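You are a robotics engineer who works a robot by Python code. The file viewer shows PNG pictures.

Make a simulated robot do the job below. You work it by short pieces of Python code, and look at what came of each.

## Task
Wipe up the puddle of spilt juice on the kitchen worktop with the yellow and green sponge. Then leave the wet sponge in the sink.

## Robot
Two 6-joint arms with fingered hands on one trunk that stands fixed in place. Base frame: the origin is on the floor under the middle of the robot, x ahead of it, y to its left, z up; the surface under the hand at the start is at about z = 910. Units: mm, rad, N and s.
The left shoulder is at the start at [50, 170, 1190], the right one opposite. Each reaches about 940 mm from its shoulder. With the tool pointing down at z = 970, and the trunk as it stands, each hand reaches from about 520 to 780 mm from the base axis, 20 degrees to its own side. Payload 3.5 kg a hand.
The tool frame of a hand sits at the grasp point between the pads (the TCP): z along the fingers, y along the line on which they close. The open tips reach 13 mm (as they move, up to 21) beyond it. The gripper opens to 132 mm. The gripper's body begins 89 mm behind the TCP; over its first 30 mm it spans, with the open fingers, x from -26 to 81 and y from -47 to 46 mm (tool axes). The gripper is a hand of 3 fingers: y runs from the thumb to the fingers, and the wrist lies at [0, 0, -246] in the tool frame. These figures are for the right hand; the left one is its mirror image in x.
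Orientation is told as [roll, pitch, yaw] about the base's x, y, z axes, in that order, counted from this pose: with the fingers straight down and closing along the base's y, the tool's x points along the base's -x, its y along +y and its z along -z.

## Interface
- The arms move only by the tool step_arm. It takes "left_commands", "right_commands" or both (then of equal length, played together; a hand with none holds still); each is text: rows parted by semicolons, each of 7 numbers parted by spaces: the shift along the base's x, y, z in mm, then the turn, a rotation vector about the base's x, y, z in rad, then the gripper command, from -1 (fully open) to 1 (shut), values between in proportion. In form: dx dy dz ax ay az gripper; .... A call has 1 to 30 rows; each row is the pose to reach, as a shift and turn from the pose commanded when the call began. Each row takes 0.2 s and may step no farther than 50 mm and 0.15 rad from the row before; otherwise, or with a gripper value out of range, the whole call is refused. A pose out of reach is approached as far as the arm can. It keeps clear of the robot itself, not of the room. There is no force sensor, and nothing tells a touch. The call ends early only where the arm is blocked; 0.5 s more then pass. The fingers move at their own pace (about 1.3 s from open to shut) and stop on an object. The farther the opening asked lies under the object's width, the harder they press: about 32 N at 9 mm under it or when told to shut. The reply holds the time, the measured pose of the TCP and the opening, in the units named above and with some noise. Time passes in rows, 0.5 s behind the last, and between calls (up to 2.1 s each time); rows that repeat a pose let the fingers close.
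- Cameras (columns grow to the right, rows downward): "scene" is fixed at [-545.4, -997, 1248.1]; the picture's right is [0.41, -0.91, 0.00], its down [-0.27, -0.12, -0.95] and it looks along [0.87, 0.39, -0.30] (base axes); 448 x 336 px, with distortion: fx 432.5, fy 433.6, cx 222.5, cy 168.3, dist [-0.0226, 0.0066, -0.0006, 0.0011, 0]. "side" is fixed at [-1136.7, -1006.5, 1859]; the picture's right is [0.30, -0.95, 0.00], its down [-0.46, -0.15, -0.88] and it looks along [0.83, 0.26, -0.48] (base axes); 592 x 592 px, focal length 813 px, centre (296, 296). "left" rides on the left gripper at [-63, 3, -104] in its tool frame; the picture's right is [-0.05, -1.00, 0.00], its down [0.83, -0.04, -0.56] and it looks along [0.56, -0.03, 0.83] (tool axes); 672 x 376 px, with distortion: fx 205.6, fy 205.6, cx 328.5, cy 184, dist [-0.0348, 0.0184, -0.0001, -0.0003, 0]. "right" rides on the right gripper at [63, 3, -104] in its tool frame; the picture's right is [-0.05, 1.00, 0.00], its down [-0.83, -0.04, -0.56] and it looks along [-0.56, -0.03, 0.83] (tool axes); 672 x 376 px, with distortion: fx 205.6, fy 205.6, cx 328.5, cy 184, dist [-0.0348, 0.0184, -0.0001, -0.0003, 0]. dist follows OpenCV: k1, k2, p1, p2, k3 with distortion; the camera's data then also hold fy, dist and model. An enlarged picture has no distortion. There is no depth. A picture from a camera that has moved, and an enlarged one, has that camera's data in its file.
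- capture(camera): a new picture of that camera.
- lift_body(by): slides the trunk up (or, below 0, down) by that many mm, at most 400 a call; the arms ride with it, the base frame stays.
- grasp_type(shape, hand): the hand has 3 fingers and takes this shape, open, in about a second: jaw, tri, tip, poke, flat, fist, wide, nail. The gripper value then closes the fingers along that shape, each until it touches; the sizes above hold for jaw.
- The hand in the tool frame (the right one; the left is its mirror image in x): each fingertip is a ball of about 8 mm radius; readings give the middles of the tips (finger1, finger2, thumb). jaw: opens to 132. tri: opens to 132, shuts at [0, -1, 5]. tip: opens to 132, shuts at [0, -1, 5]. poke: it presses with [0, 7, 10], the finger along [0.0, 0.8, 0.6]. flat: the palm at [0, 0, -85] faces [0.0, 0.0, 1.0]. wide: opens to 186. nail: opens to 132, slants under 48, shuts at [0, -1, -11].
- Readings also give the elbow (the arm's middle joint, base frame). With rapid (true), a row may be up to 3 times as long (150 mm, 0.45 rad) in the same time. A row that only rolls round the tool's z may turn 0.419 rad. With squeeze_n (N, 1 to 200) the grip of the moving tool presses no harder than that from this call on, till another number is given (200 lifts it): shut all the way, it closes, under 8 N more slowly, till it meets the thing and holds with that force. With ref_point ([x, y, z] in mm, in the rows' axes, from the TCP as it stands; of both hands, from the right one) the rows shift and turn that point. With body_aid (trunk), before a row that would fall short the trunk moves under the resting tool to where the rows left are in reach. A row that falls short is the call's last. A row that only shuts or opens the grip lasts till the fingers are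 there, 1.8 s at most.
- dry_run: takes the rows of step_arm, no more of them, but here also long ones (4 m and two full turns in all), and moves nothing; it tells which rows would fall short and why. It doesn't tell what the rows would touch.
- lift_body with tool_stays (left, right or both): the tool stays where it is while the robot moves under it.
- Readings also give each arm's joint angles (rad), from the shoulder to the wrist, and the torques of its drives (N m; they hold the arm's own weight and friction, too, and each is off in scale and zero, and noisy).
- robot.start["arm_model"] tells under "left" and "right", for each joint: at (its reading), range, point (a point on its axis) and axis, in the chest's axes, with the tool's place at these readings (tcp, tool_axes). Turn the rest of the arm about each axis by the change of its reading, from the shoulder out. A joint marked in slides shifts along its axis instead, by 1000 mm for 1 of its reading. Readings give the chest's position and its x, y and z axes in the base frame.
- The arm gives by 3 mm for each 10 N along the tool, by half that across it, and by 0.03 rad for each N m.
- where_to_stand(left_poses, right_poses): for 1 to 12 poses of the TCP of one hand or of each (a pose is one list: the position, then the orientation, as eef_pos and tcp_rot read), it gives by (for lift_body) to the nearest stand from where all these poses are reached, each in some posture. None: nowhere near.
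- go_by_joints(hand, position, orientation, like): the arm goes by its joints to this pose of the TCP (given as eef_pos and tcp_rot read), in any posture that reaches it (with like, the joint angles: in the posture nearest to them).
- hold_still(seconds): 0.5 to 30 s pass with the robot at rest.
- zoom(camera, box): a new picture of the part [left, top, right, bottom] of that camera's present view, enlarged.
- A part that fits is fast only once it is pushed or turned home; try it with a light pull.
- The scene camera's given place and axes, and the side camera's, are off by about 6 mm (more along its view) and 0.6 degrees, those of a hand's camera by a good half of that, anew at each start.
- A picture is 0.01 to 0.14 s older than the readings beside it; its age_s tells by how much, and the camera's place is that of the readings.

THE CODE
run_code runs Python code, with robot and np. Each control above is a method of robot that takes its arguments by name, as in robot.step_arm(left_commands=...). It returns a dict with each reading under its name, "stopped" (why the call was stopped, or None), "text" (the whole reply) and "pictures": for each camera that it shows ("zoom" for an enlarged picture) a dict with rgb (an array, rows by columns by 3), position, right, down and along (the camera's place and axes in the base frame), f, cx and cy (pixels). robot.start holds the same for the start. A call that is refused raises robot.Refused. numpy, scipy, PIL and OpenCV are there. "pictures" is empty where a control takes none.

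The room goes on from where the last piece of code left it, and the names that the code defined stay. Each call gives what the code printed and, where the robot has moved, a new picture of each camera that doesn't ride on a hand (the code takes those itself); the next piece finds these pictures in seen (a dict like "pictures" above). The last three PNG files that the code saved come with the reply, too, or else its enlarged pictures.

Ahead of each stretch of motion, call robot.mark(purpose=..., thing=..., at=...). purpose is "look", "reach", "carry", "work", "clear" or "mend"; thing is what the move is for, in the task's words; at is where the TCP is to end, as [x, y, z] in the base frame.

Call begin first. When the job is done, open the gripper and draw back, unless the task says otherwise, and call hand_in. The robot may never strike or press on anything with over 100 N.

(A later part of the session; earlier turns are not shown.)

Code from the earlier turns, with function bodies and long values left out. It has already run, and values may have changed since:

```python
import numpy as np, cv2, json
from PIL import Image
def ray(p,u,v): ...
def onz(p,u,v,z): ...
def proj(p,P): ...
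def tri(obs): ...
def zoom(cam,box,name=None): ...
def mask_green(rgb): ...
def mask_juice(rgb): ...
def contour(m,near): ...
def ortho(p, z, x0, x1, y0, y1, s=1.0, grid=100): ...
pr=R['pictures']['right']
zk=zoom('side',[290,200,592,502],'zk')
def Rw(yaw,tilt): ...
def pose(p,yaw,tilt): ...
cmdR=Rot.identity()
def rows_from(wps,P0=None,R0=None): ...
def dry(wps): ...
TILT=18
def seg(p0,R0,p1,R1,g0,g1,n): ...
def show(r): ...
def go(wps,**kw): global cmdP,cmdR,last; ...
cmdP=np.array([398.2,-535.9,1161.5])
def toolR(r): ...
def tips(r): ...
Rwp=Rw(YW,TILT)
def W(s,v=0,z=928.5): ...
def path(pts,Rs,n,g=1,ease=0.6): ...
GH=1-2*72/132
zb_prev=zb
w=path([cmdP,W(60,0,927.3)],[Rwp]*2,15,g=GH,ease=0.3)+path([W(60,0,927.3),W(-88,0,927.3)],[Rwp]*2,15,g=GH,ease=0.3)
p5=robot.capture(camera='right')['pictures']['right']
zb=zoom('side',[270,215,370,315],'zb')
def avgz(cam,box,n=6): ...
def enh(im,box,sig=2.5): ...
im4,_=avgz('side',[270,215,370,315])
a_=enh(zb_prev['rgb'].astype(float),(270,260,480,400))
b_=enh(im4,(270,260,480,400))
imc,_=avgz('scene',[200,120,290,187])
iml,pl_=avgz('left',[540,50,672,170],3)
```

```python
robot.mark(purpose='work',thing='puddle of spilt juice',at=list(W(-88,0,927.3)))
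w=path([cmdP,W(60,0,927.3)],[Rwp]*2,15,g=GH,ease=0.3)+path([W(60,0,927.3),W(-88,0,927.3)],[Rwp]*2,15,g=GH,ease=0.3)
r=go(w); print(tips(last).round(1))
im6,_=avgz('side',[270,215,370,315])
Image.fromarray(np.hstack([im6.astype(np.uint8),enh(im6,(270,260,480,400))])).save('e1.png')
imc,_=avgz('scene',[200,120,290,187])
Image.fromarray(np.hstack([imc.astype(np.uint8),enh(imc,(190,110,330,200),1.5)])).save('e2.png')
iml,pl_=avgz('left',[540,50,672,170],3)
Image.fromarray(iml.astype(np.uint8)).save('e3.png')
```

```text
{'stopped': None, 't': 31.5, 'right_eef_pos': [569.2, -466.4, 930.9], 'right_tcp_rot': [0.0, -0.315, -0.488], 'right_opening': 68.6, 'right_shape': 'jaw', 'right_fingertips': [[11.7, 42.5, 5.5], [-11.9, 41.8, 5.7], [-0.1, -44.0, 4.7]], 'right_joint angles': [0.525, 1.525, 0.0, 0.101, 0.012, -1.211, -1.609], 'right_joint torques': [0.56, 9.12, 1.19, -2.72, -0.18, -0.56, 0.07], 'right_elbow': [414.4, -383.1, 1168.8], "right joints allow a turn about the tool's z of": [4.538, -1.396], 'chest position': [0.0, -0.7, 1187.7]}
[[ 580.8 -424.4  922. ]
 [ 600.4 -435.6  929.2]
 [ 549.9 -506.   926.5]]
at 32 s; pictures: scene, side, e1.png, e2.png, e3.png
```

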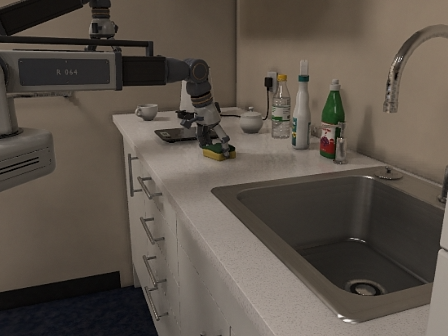

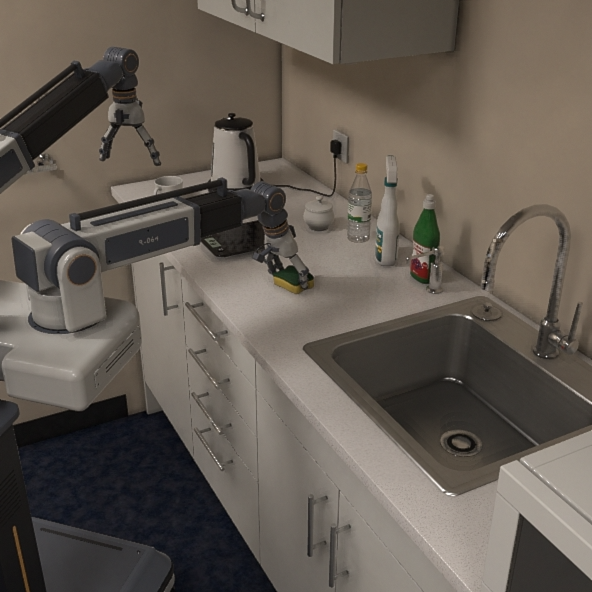

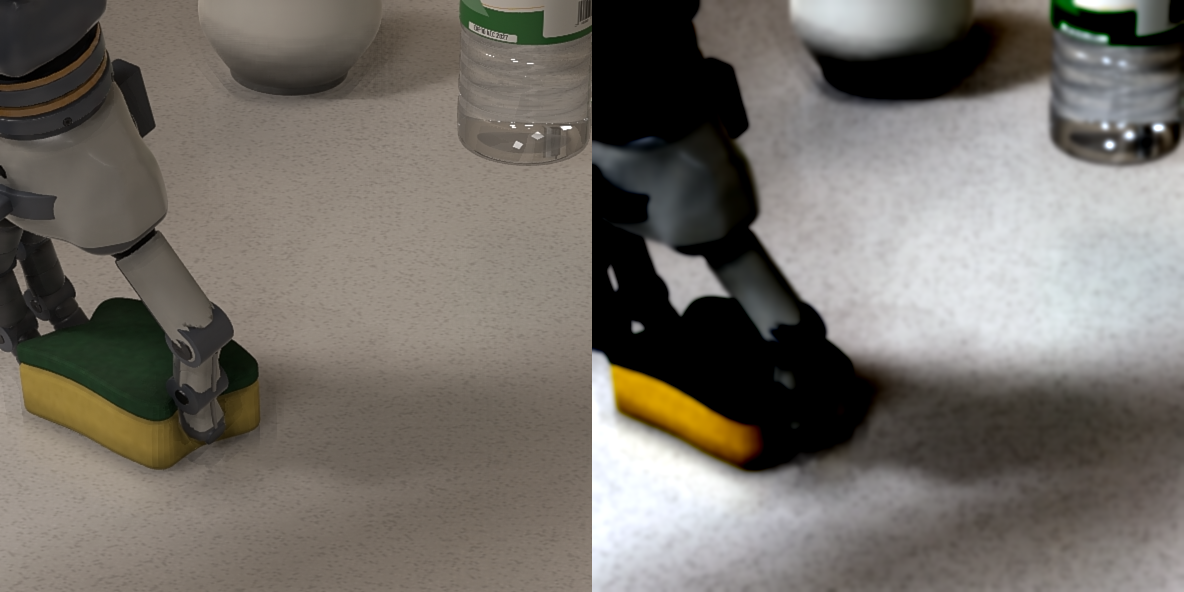

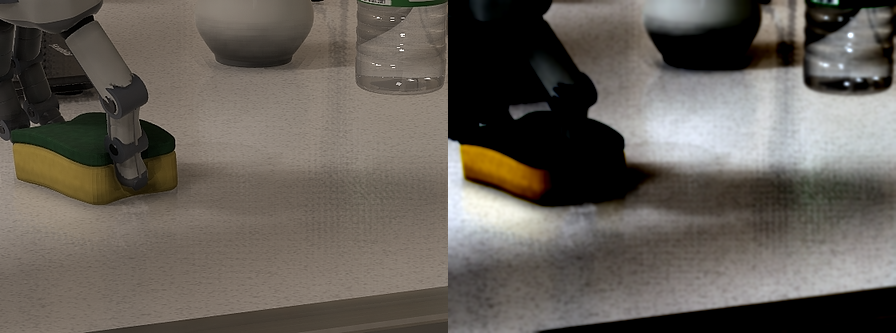

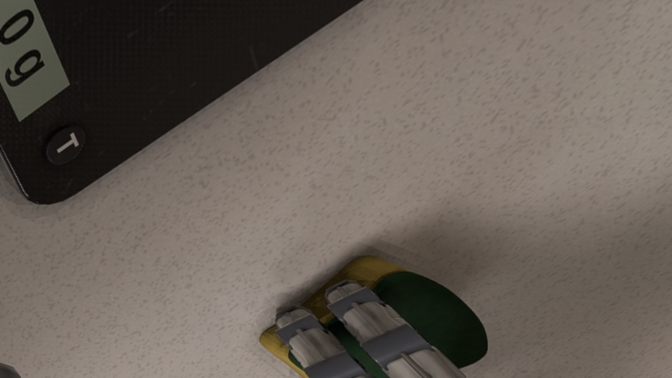

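```python
Nn=np.array([1,-1,0])/2**.5; Tt=np.array([-1,-1,0])/2**.5
def NT(n,t,z): return Nn*n+Tt*t+np.array([0,0,z])
for nm,(u,v) in dict(corner=(318,353),left=(175,392),back=(485,478)).items():
    P=onz(zk,u,v,742); print(nm,round(P@Nn),round(P@Tt))
Rs_=Rw(-50,TILT)
A=NT(808,366,945); print(A)
m1=cmdP+(A-cmdP)*0.07; m1[2]=965
m2=cmdP+(A-cmdP)*0.5; m2[2]=985
m3=cmdP+(A-cmdP)*0.93; m3[2]=972
w=path([cmdP,m1,m2,m3,A],[cmdR,cmdR,Rw(-39,TILT),Rs_,Rs_],17,g=GH)
d=robot.dry_run(right_commands=rows_from(w+[(NT(808,366,755),Rs_,GH)]));print(d['text'])
if 'every row is in reach' in d['text']:
    robot.mark(purpose='carry',thing='wet sponge',at=list(NT(808,366,763)))
    r=go(w); print(tips(last).round(1))
    p6=robot.capture(camera='right')['pictures']['right']
    Image.fromarray(p6['rgb']).resize((1344,752),Image.LANCZOS).save('r1.png')
    im7,_=avgz('side',[250,215,370,335],4)
    Image.fromarray(np.hstack([im7.astype(np.uint8),enh(im7,(150,220,480,400))])).save('e1.png')
    iml,pl_=avgz('left',[520,50,672,200],3)
    Image.fromarray(iml.astype(np.uint8)).save('e3.png')
```

```text
corner 980 263
left 782 250
back 997 539
[ 312.54119728 -830.14336111  945.        ]
every row is in reach
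right fingertips at the last pose, as now bent (base frame): [[338.0, -795.0, 748.0], [352.0, -814.0, 755.0], [279.0, -859.0, 752.0]]
{'stopped': None, 't': 35.9, 'right_eef_pos': [311.1, -829.0, 948.5], 'right_tcp_rot': [0.0, -0.311, -0.873], 'right_opening': 68.3, 'right_shape': 'jaw', 'right_fingertips': [[11.7, 42.5, 5.5], [-11.9, 41.8, 5.7], [-0.1, -44.0, 4.7]], 'right_joint angles': [1.232, 1.562, 0.0, 0.218, 0.113, -1.269, -1.944], 'right_joint torques': [0.46, 14.99, 1.27, -0.14, -0.1, 0.12, 0.14], 'right_elbow': [229.3, -677.1, 1186.9], "right joints allow a turn about the tool's z of": [4.887, -1.047], 'chest position': [-0.2, -1.3, 1187.7]}
[[ 337.6 -794.4  939.7]
 [ 351.5 -812.2  946.7]
 [ 278.4 -858.4  944.1]]
at 36 s; pictures: scene, side, r1.png, e1.png, e3.png
```

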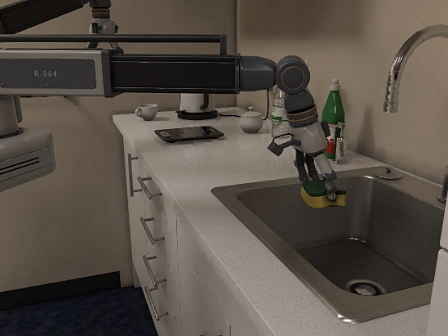

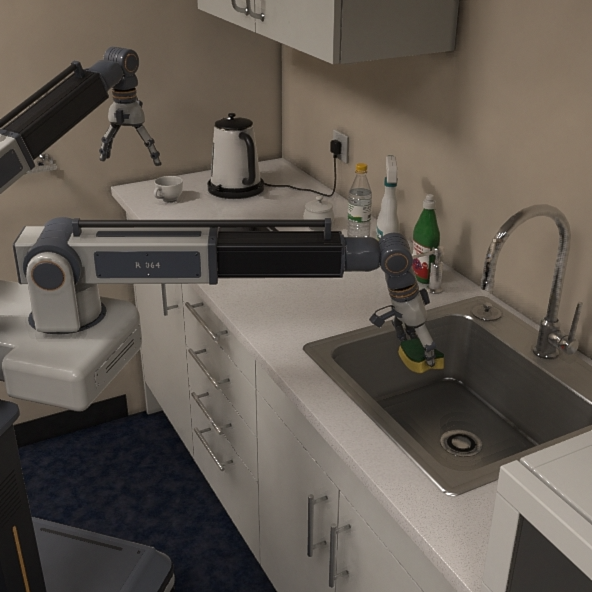

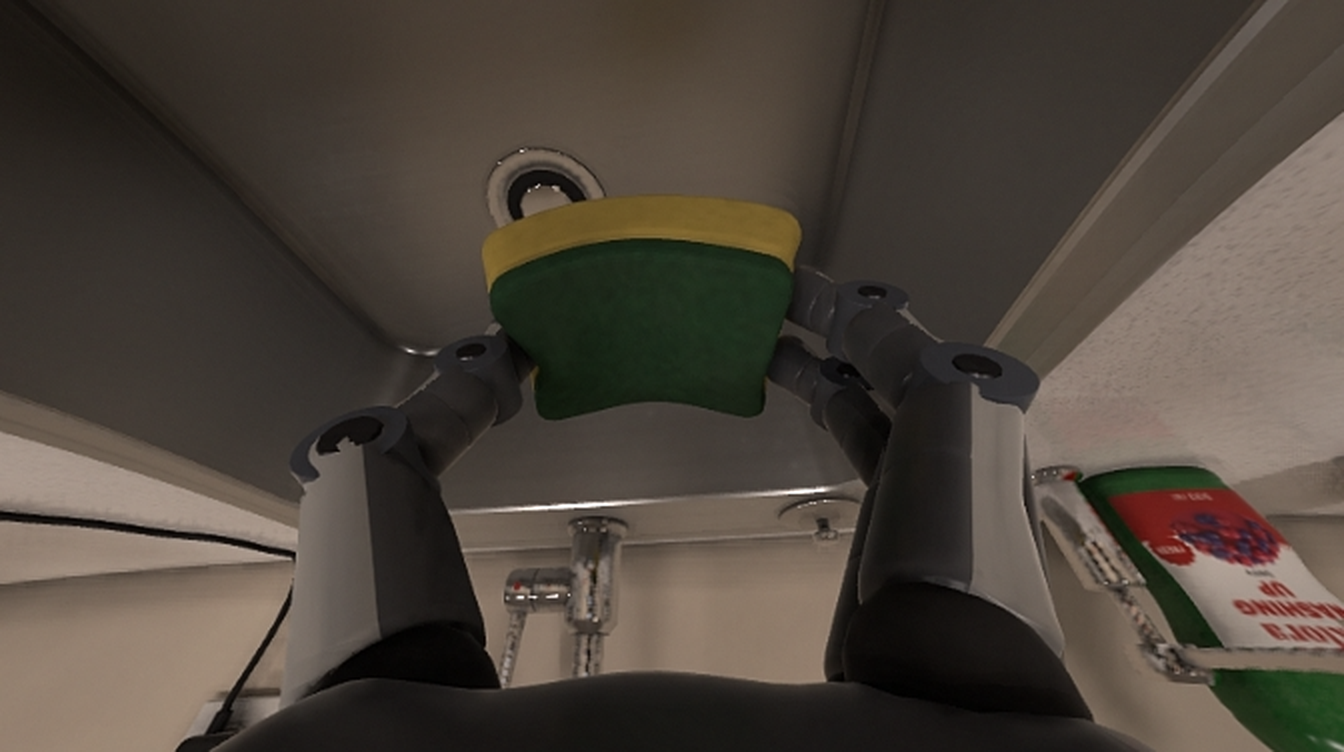

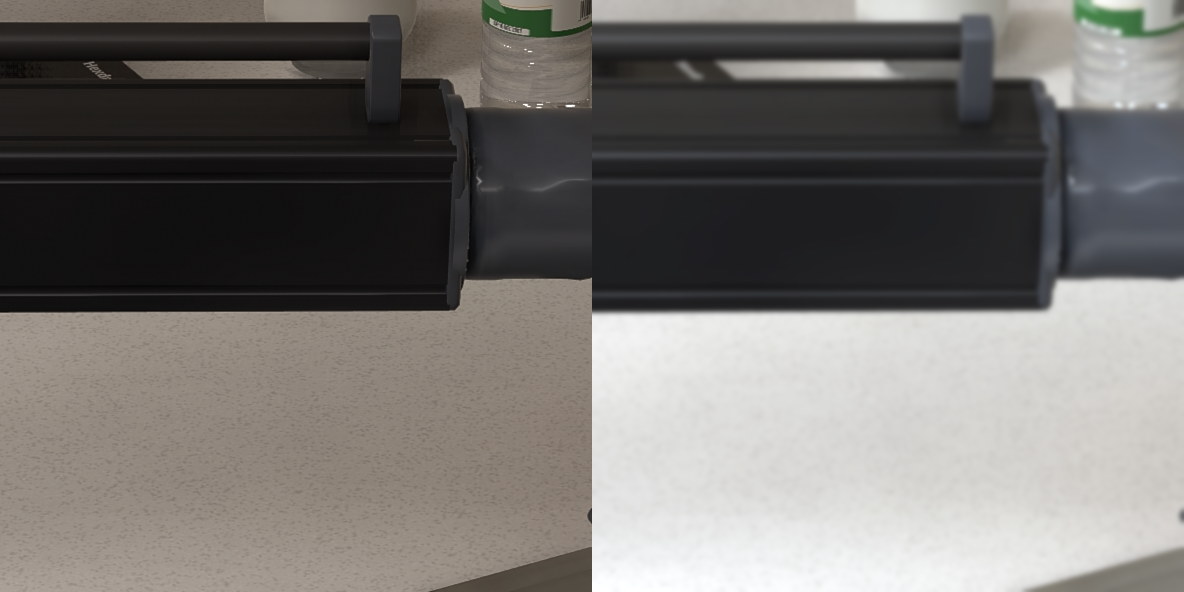

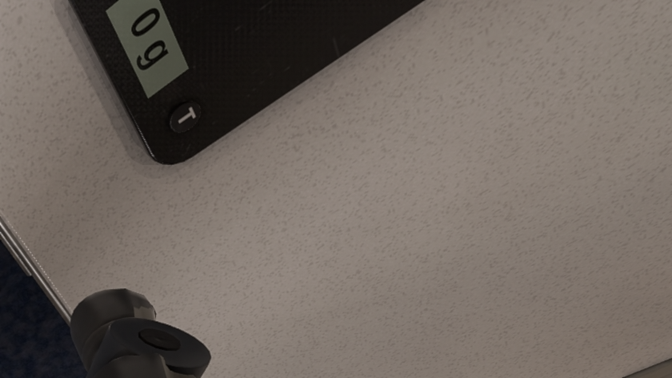

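```python
from scipy.optimize import least_squares
pts_r=np.array([(243,13),(218,30),(216,55),(235,92),(268,118),(298,123),(319,100),(313,65),(280,27)])/2
pts_6=np.array([(487,195),(493,168),(510,152),(535,147),(565,153),(592,173),(606,196),(493,222)])/2
def res(x):
    o=[]
    for p,pts in ((pr,pts_r),(p6,pts_6)):
        for u,v in pts: o.append(np.linalg.norm(onz(p,u,v,x[2])[:2]-x[:2])-x[3])
    return o
s=least_squares(res,[289,-935,742,45]);print(s.x.round(1),np.round(s.fun,1)); print(s.x[:3]@Nn,s.x[:3]@Tt)
for u,v in ((880,0),(835,220),(10,0),(380,330)):
    P=onz(p6,u/2,v/2,s.x[2]);print(round(P@Nn),round(P@Tt))
zq=zoom('scene',[260,120,380,230],'zq')
zq2=zoom('side',[350,290,470,410],'zq2')
```

```text
[ 294.2 -940.5  737.5   46.3] [-0.2 -1.5  0.9  2.1 -0.  -1.8 -0.3  2.6  1.8 -1.5 -0.7 -0.1 -0.5 -0.3
 -0.6 -0.3  0.5]
873.1004984275892 457.01074785543085
782 238
916 236
728 686
974 671
at 36 s; pictures: zq.png, zq2.png
```

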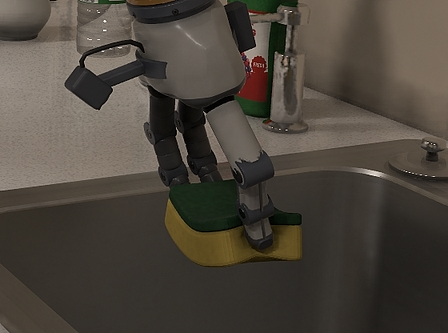

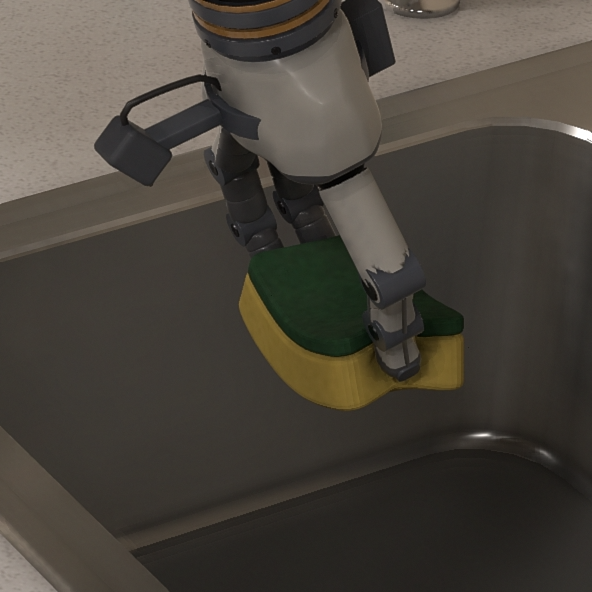

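```python
B=NT(810,364,759.5)
robot.mark(purpose='carry',thing='wet sponge',at=list(B))
w=seg(cmdP,cmdR,B,Rs_,GH,GH,10)
r=go(w); print(tips(last).round(1))
p7=robot.capture(camera='right')['pictures']['right']
Image.fromarray(p7['rgb']).resize((1344,752),Image.LANCZOS).save('r1.png')
zq=zoom('scene',[250,190,380,300],'zq')
zq2=zoom('side',[350,335,470,455],'zq2')
```

```text
{'stopped': None, 't': 38.4, 'right_eef_pos': [315.3, -829.6, 763.3], 'right_tcp_rot': [-0.002, -0.311, -0.873], 'right_opening': 68.8, 'right_shape': 'jaw', 'right_fingertips': [[11.7, 42.5, 5.5], [-11.9, 41.8, 5.7], [-0.1, -44.0, 4.7]], 'right_joint angles': [1.225, 1.281, 0.0, 0.246, 0.126, -0.988, -1.976], 'right_joint torques': [-0.14, 12.51, 1.17, -6.66, -0.16, -0.1, 0.11], 'right_elbow': [235.9, -683.2, 1028.3], "right joints allow a turn about the tool's z of": [4.887, -1.047], 'chest position': [-0.3, -1.1, 1187.7]}
[[ 341.8 -795.1  754.4]
 [ 355.7 -812.8  761.4]
 [ 282.5 -859.   758.9]]
at 38 s; pictures: scene, side, r1.png, zq.png, zq2.png
```

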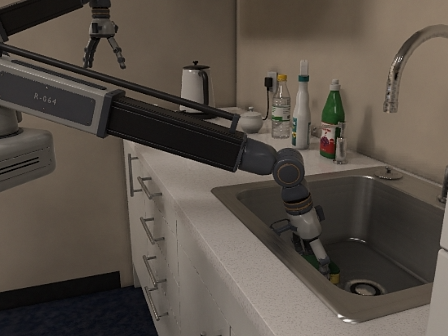

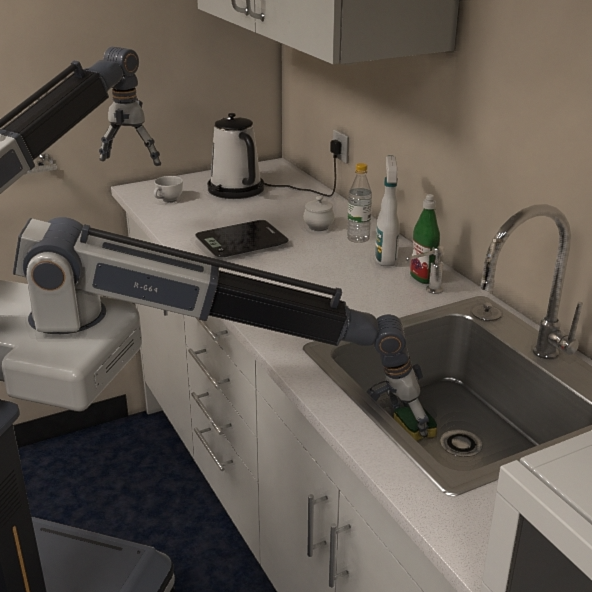

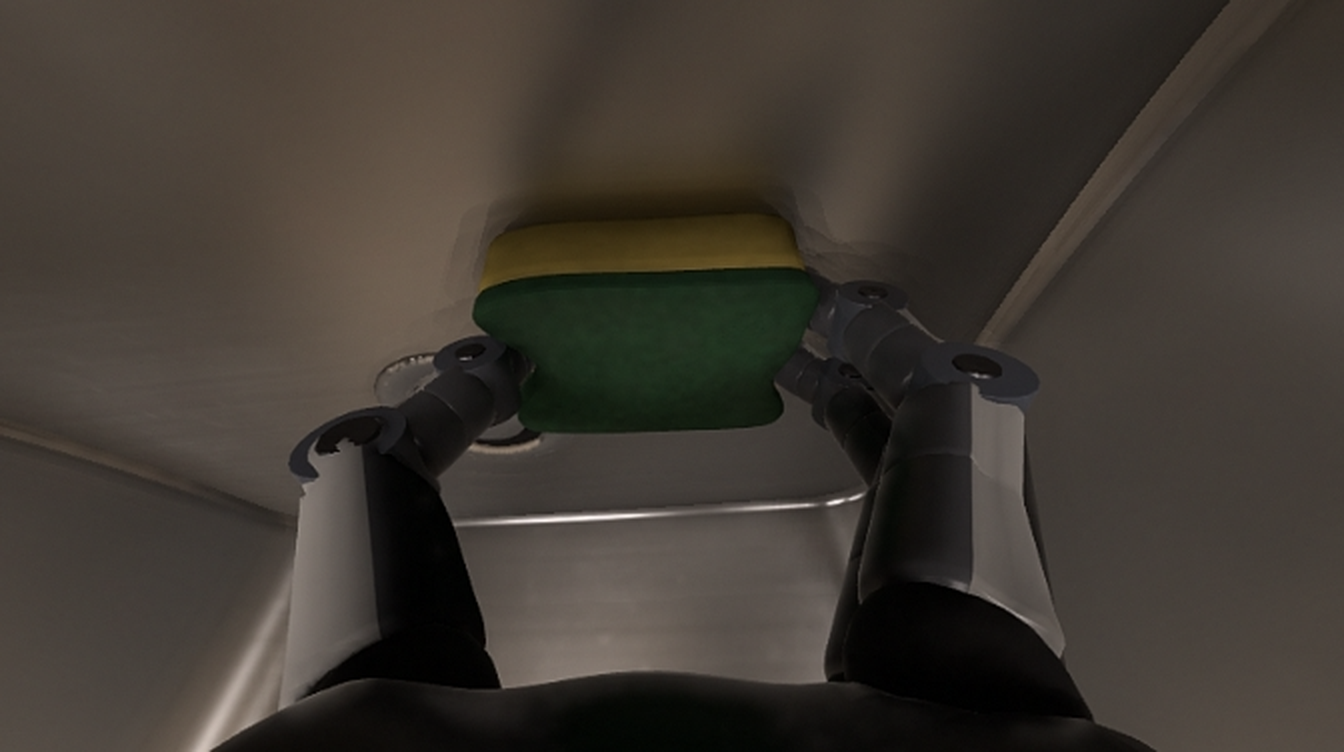

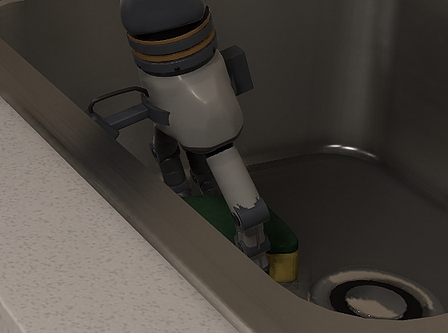

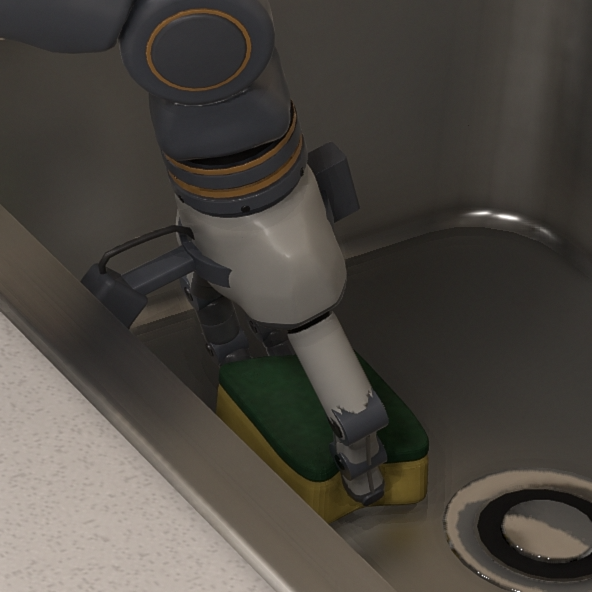

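```python
E=np.array([310,-730,1050.])
robot.mark(purpose='clear',thing='wet sponge',at=list(E))
up=path([cmdP,cmdP+[0,0,90],cmdP+[-2,8,200],E],[Rs_,Rs_,Rs_,Rw(-50,10)],12,g=-1)
w=[(cmdP.copy(),Rs_,-1)]+up
d=robot.dry_run(right_commands=rows_from(w));print(d['text'])
if 'every row is in reach' in d['text']:
    r=go(w)
    p8=robot.capture(camera='right')['pictures']['right']
    Image.fromarray(p8['rgb']).resize((1344,752),Image.LANCZOS).save('r1.png')
    zq2=zoom('side',[350,335,500,485],'zq2')
    im7,_=avgz('side',[230,200,400,370],4)
    Image.fromarray(np.hstack([im7.astype(np.uint8),enh(im7,(150,220,480,400))])).save('e1.png')
```

```text
every row is in reach
right fingertips at the last pose, as now bent (base frame): [[334.0, -694.0, 1044.0], [349.0, -713.0, 1048.0], [276.0, -759.0, 1047.0]]
{'stopped': None, 't': 42.7, 'right_eef_pos': [309.0, -732.0, 1051.1], 'right_tcp_rot': [-0.001, -0.178, -0.875], 'right_opening': 132.0, 'right_shape': 'jaw', 'right_fingertips': [[12.0, 74.7, 5.6], [-11.9, 74.4, 4.3], [0.2, -74.4, 3.6]], 'right_joint angles': [1.159, 1.752, 0.0, 0.164, 0.047, -1.581, -1.85], 'right_joint torques': [0.78, 12.82, 1.08, 4.48, -0.1, 0.11, 0.05], 'right_elbow': [241.2, -604.4, 1278.8], "right joints allow a turn about the tool's z of": [4.712, -1.047], 'chest position': [-0.2, -1.2, 1187.6]}
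at 43 s; pictures: scene, side, r1.png, zq2.png, e1.png
```

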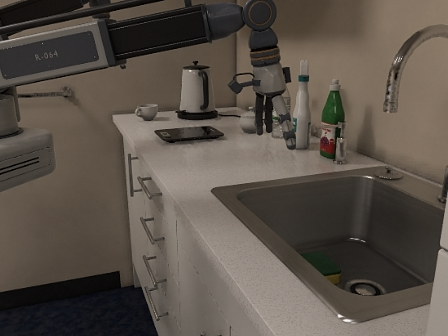

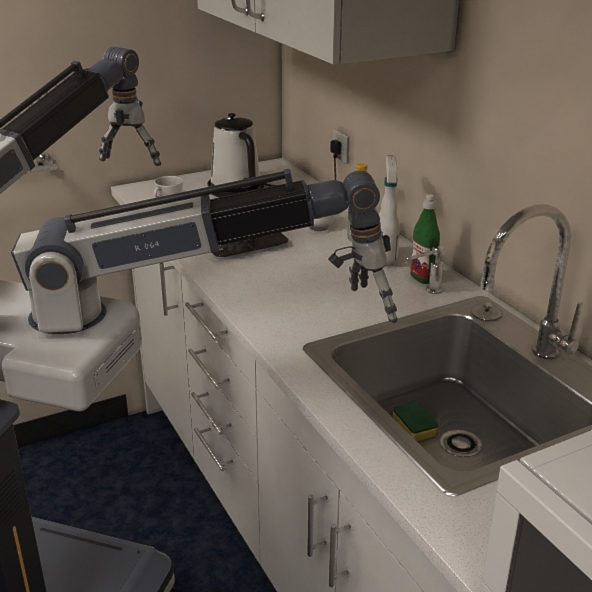

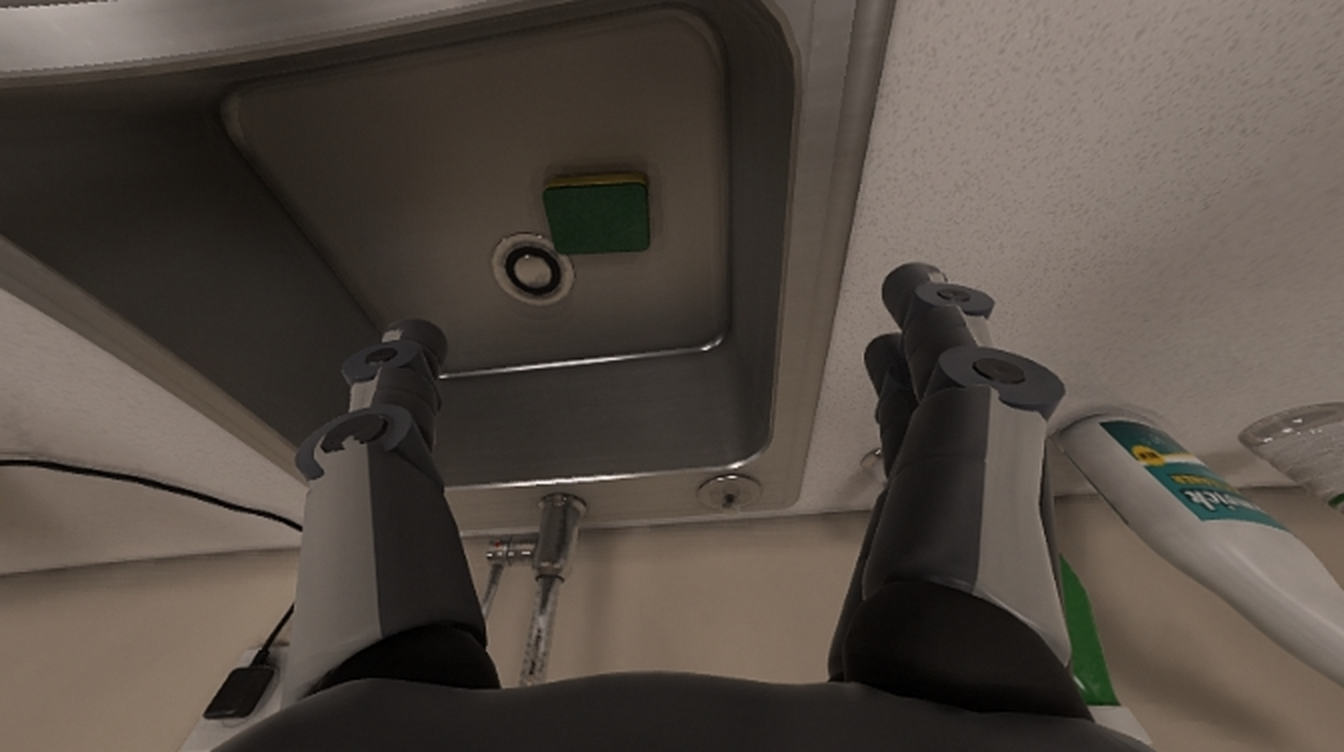

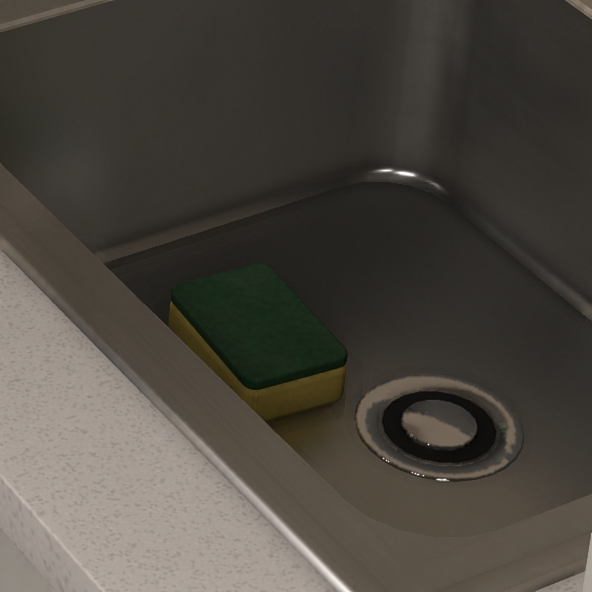

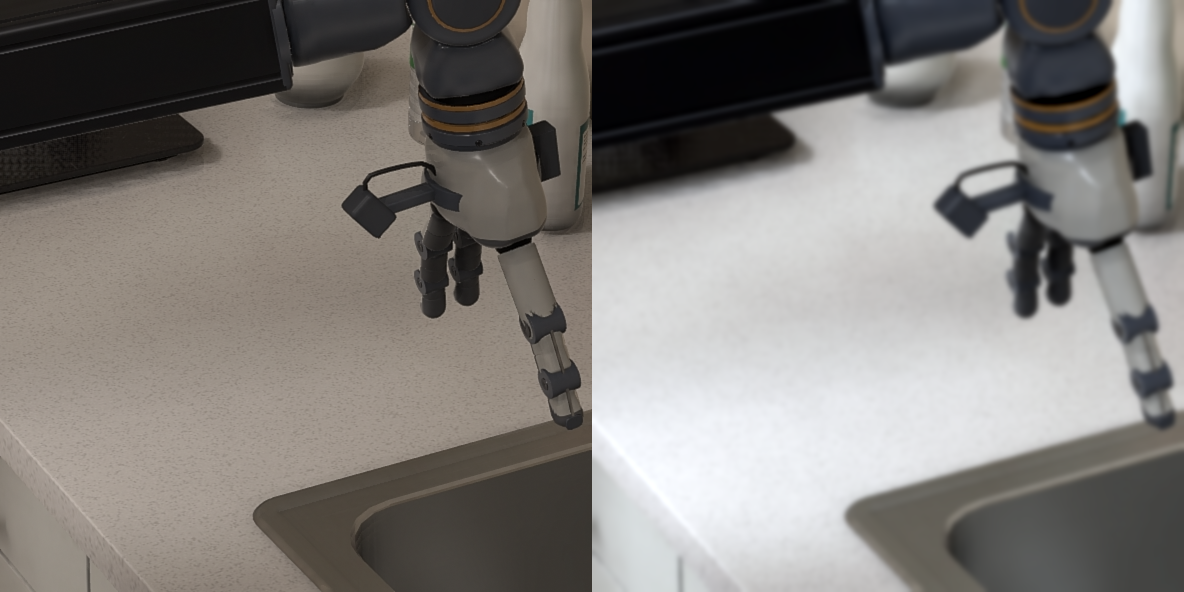

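Request:
hand_in()

```text
Handed in.
```

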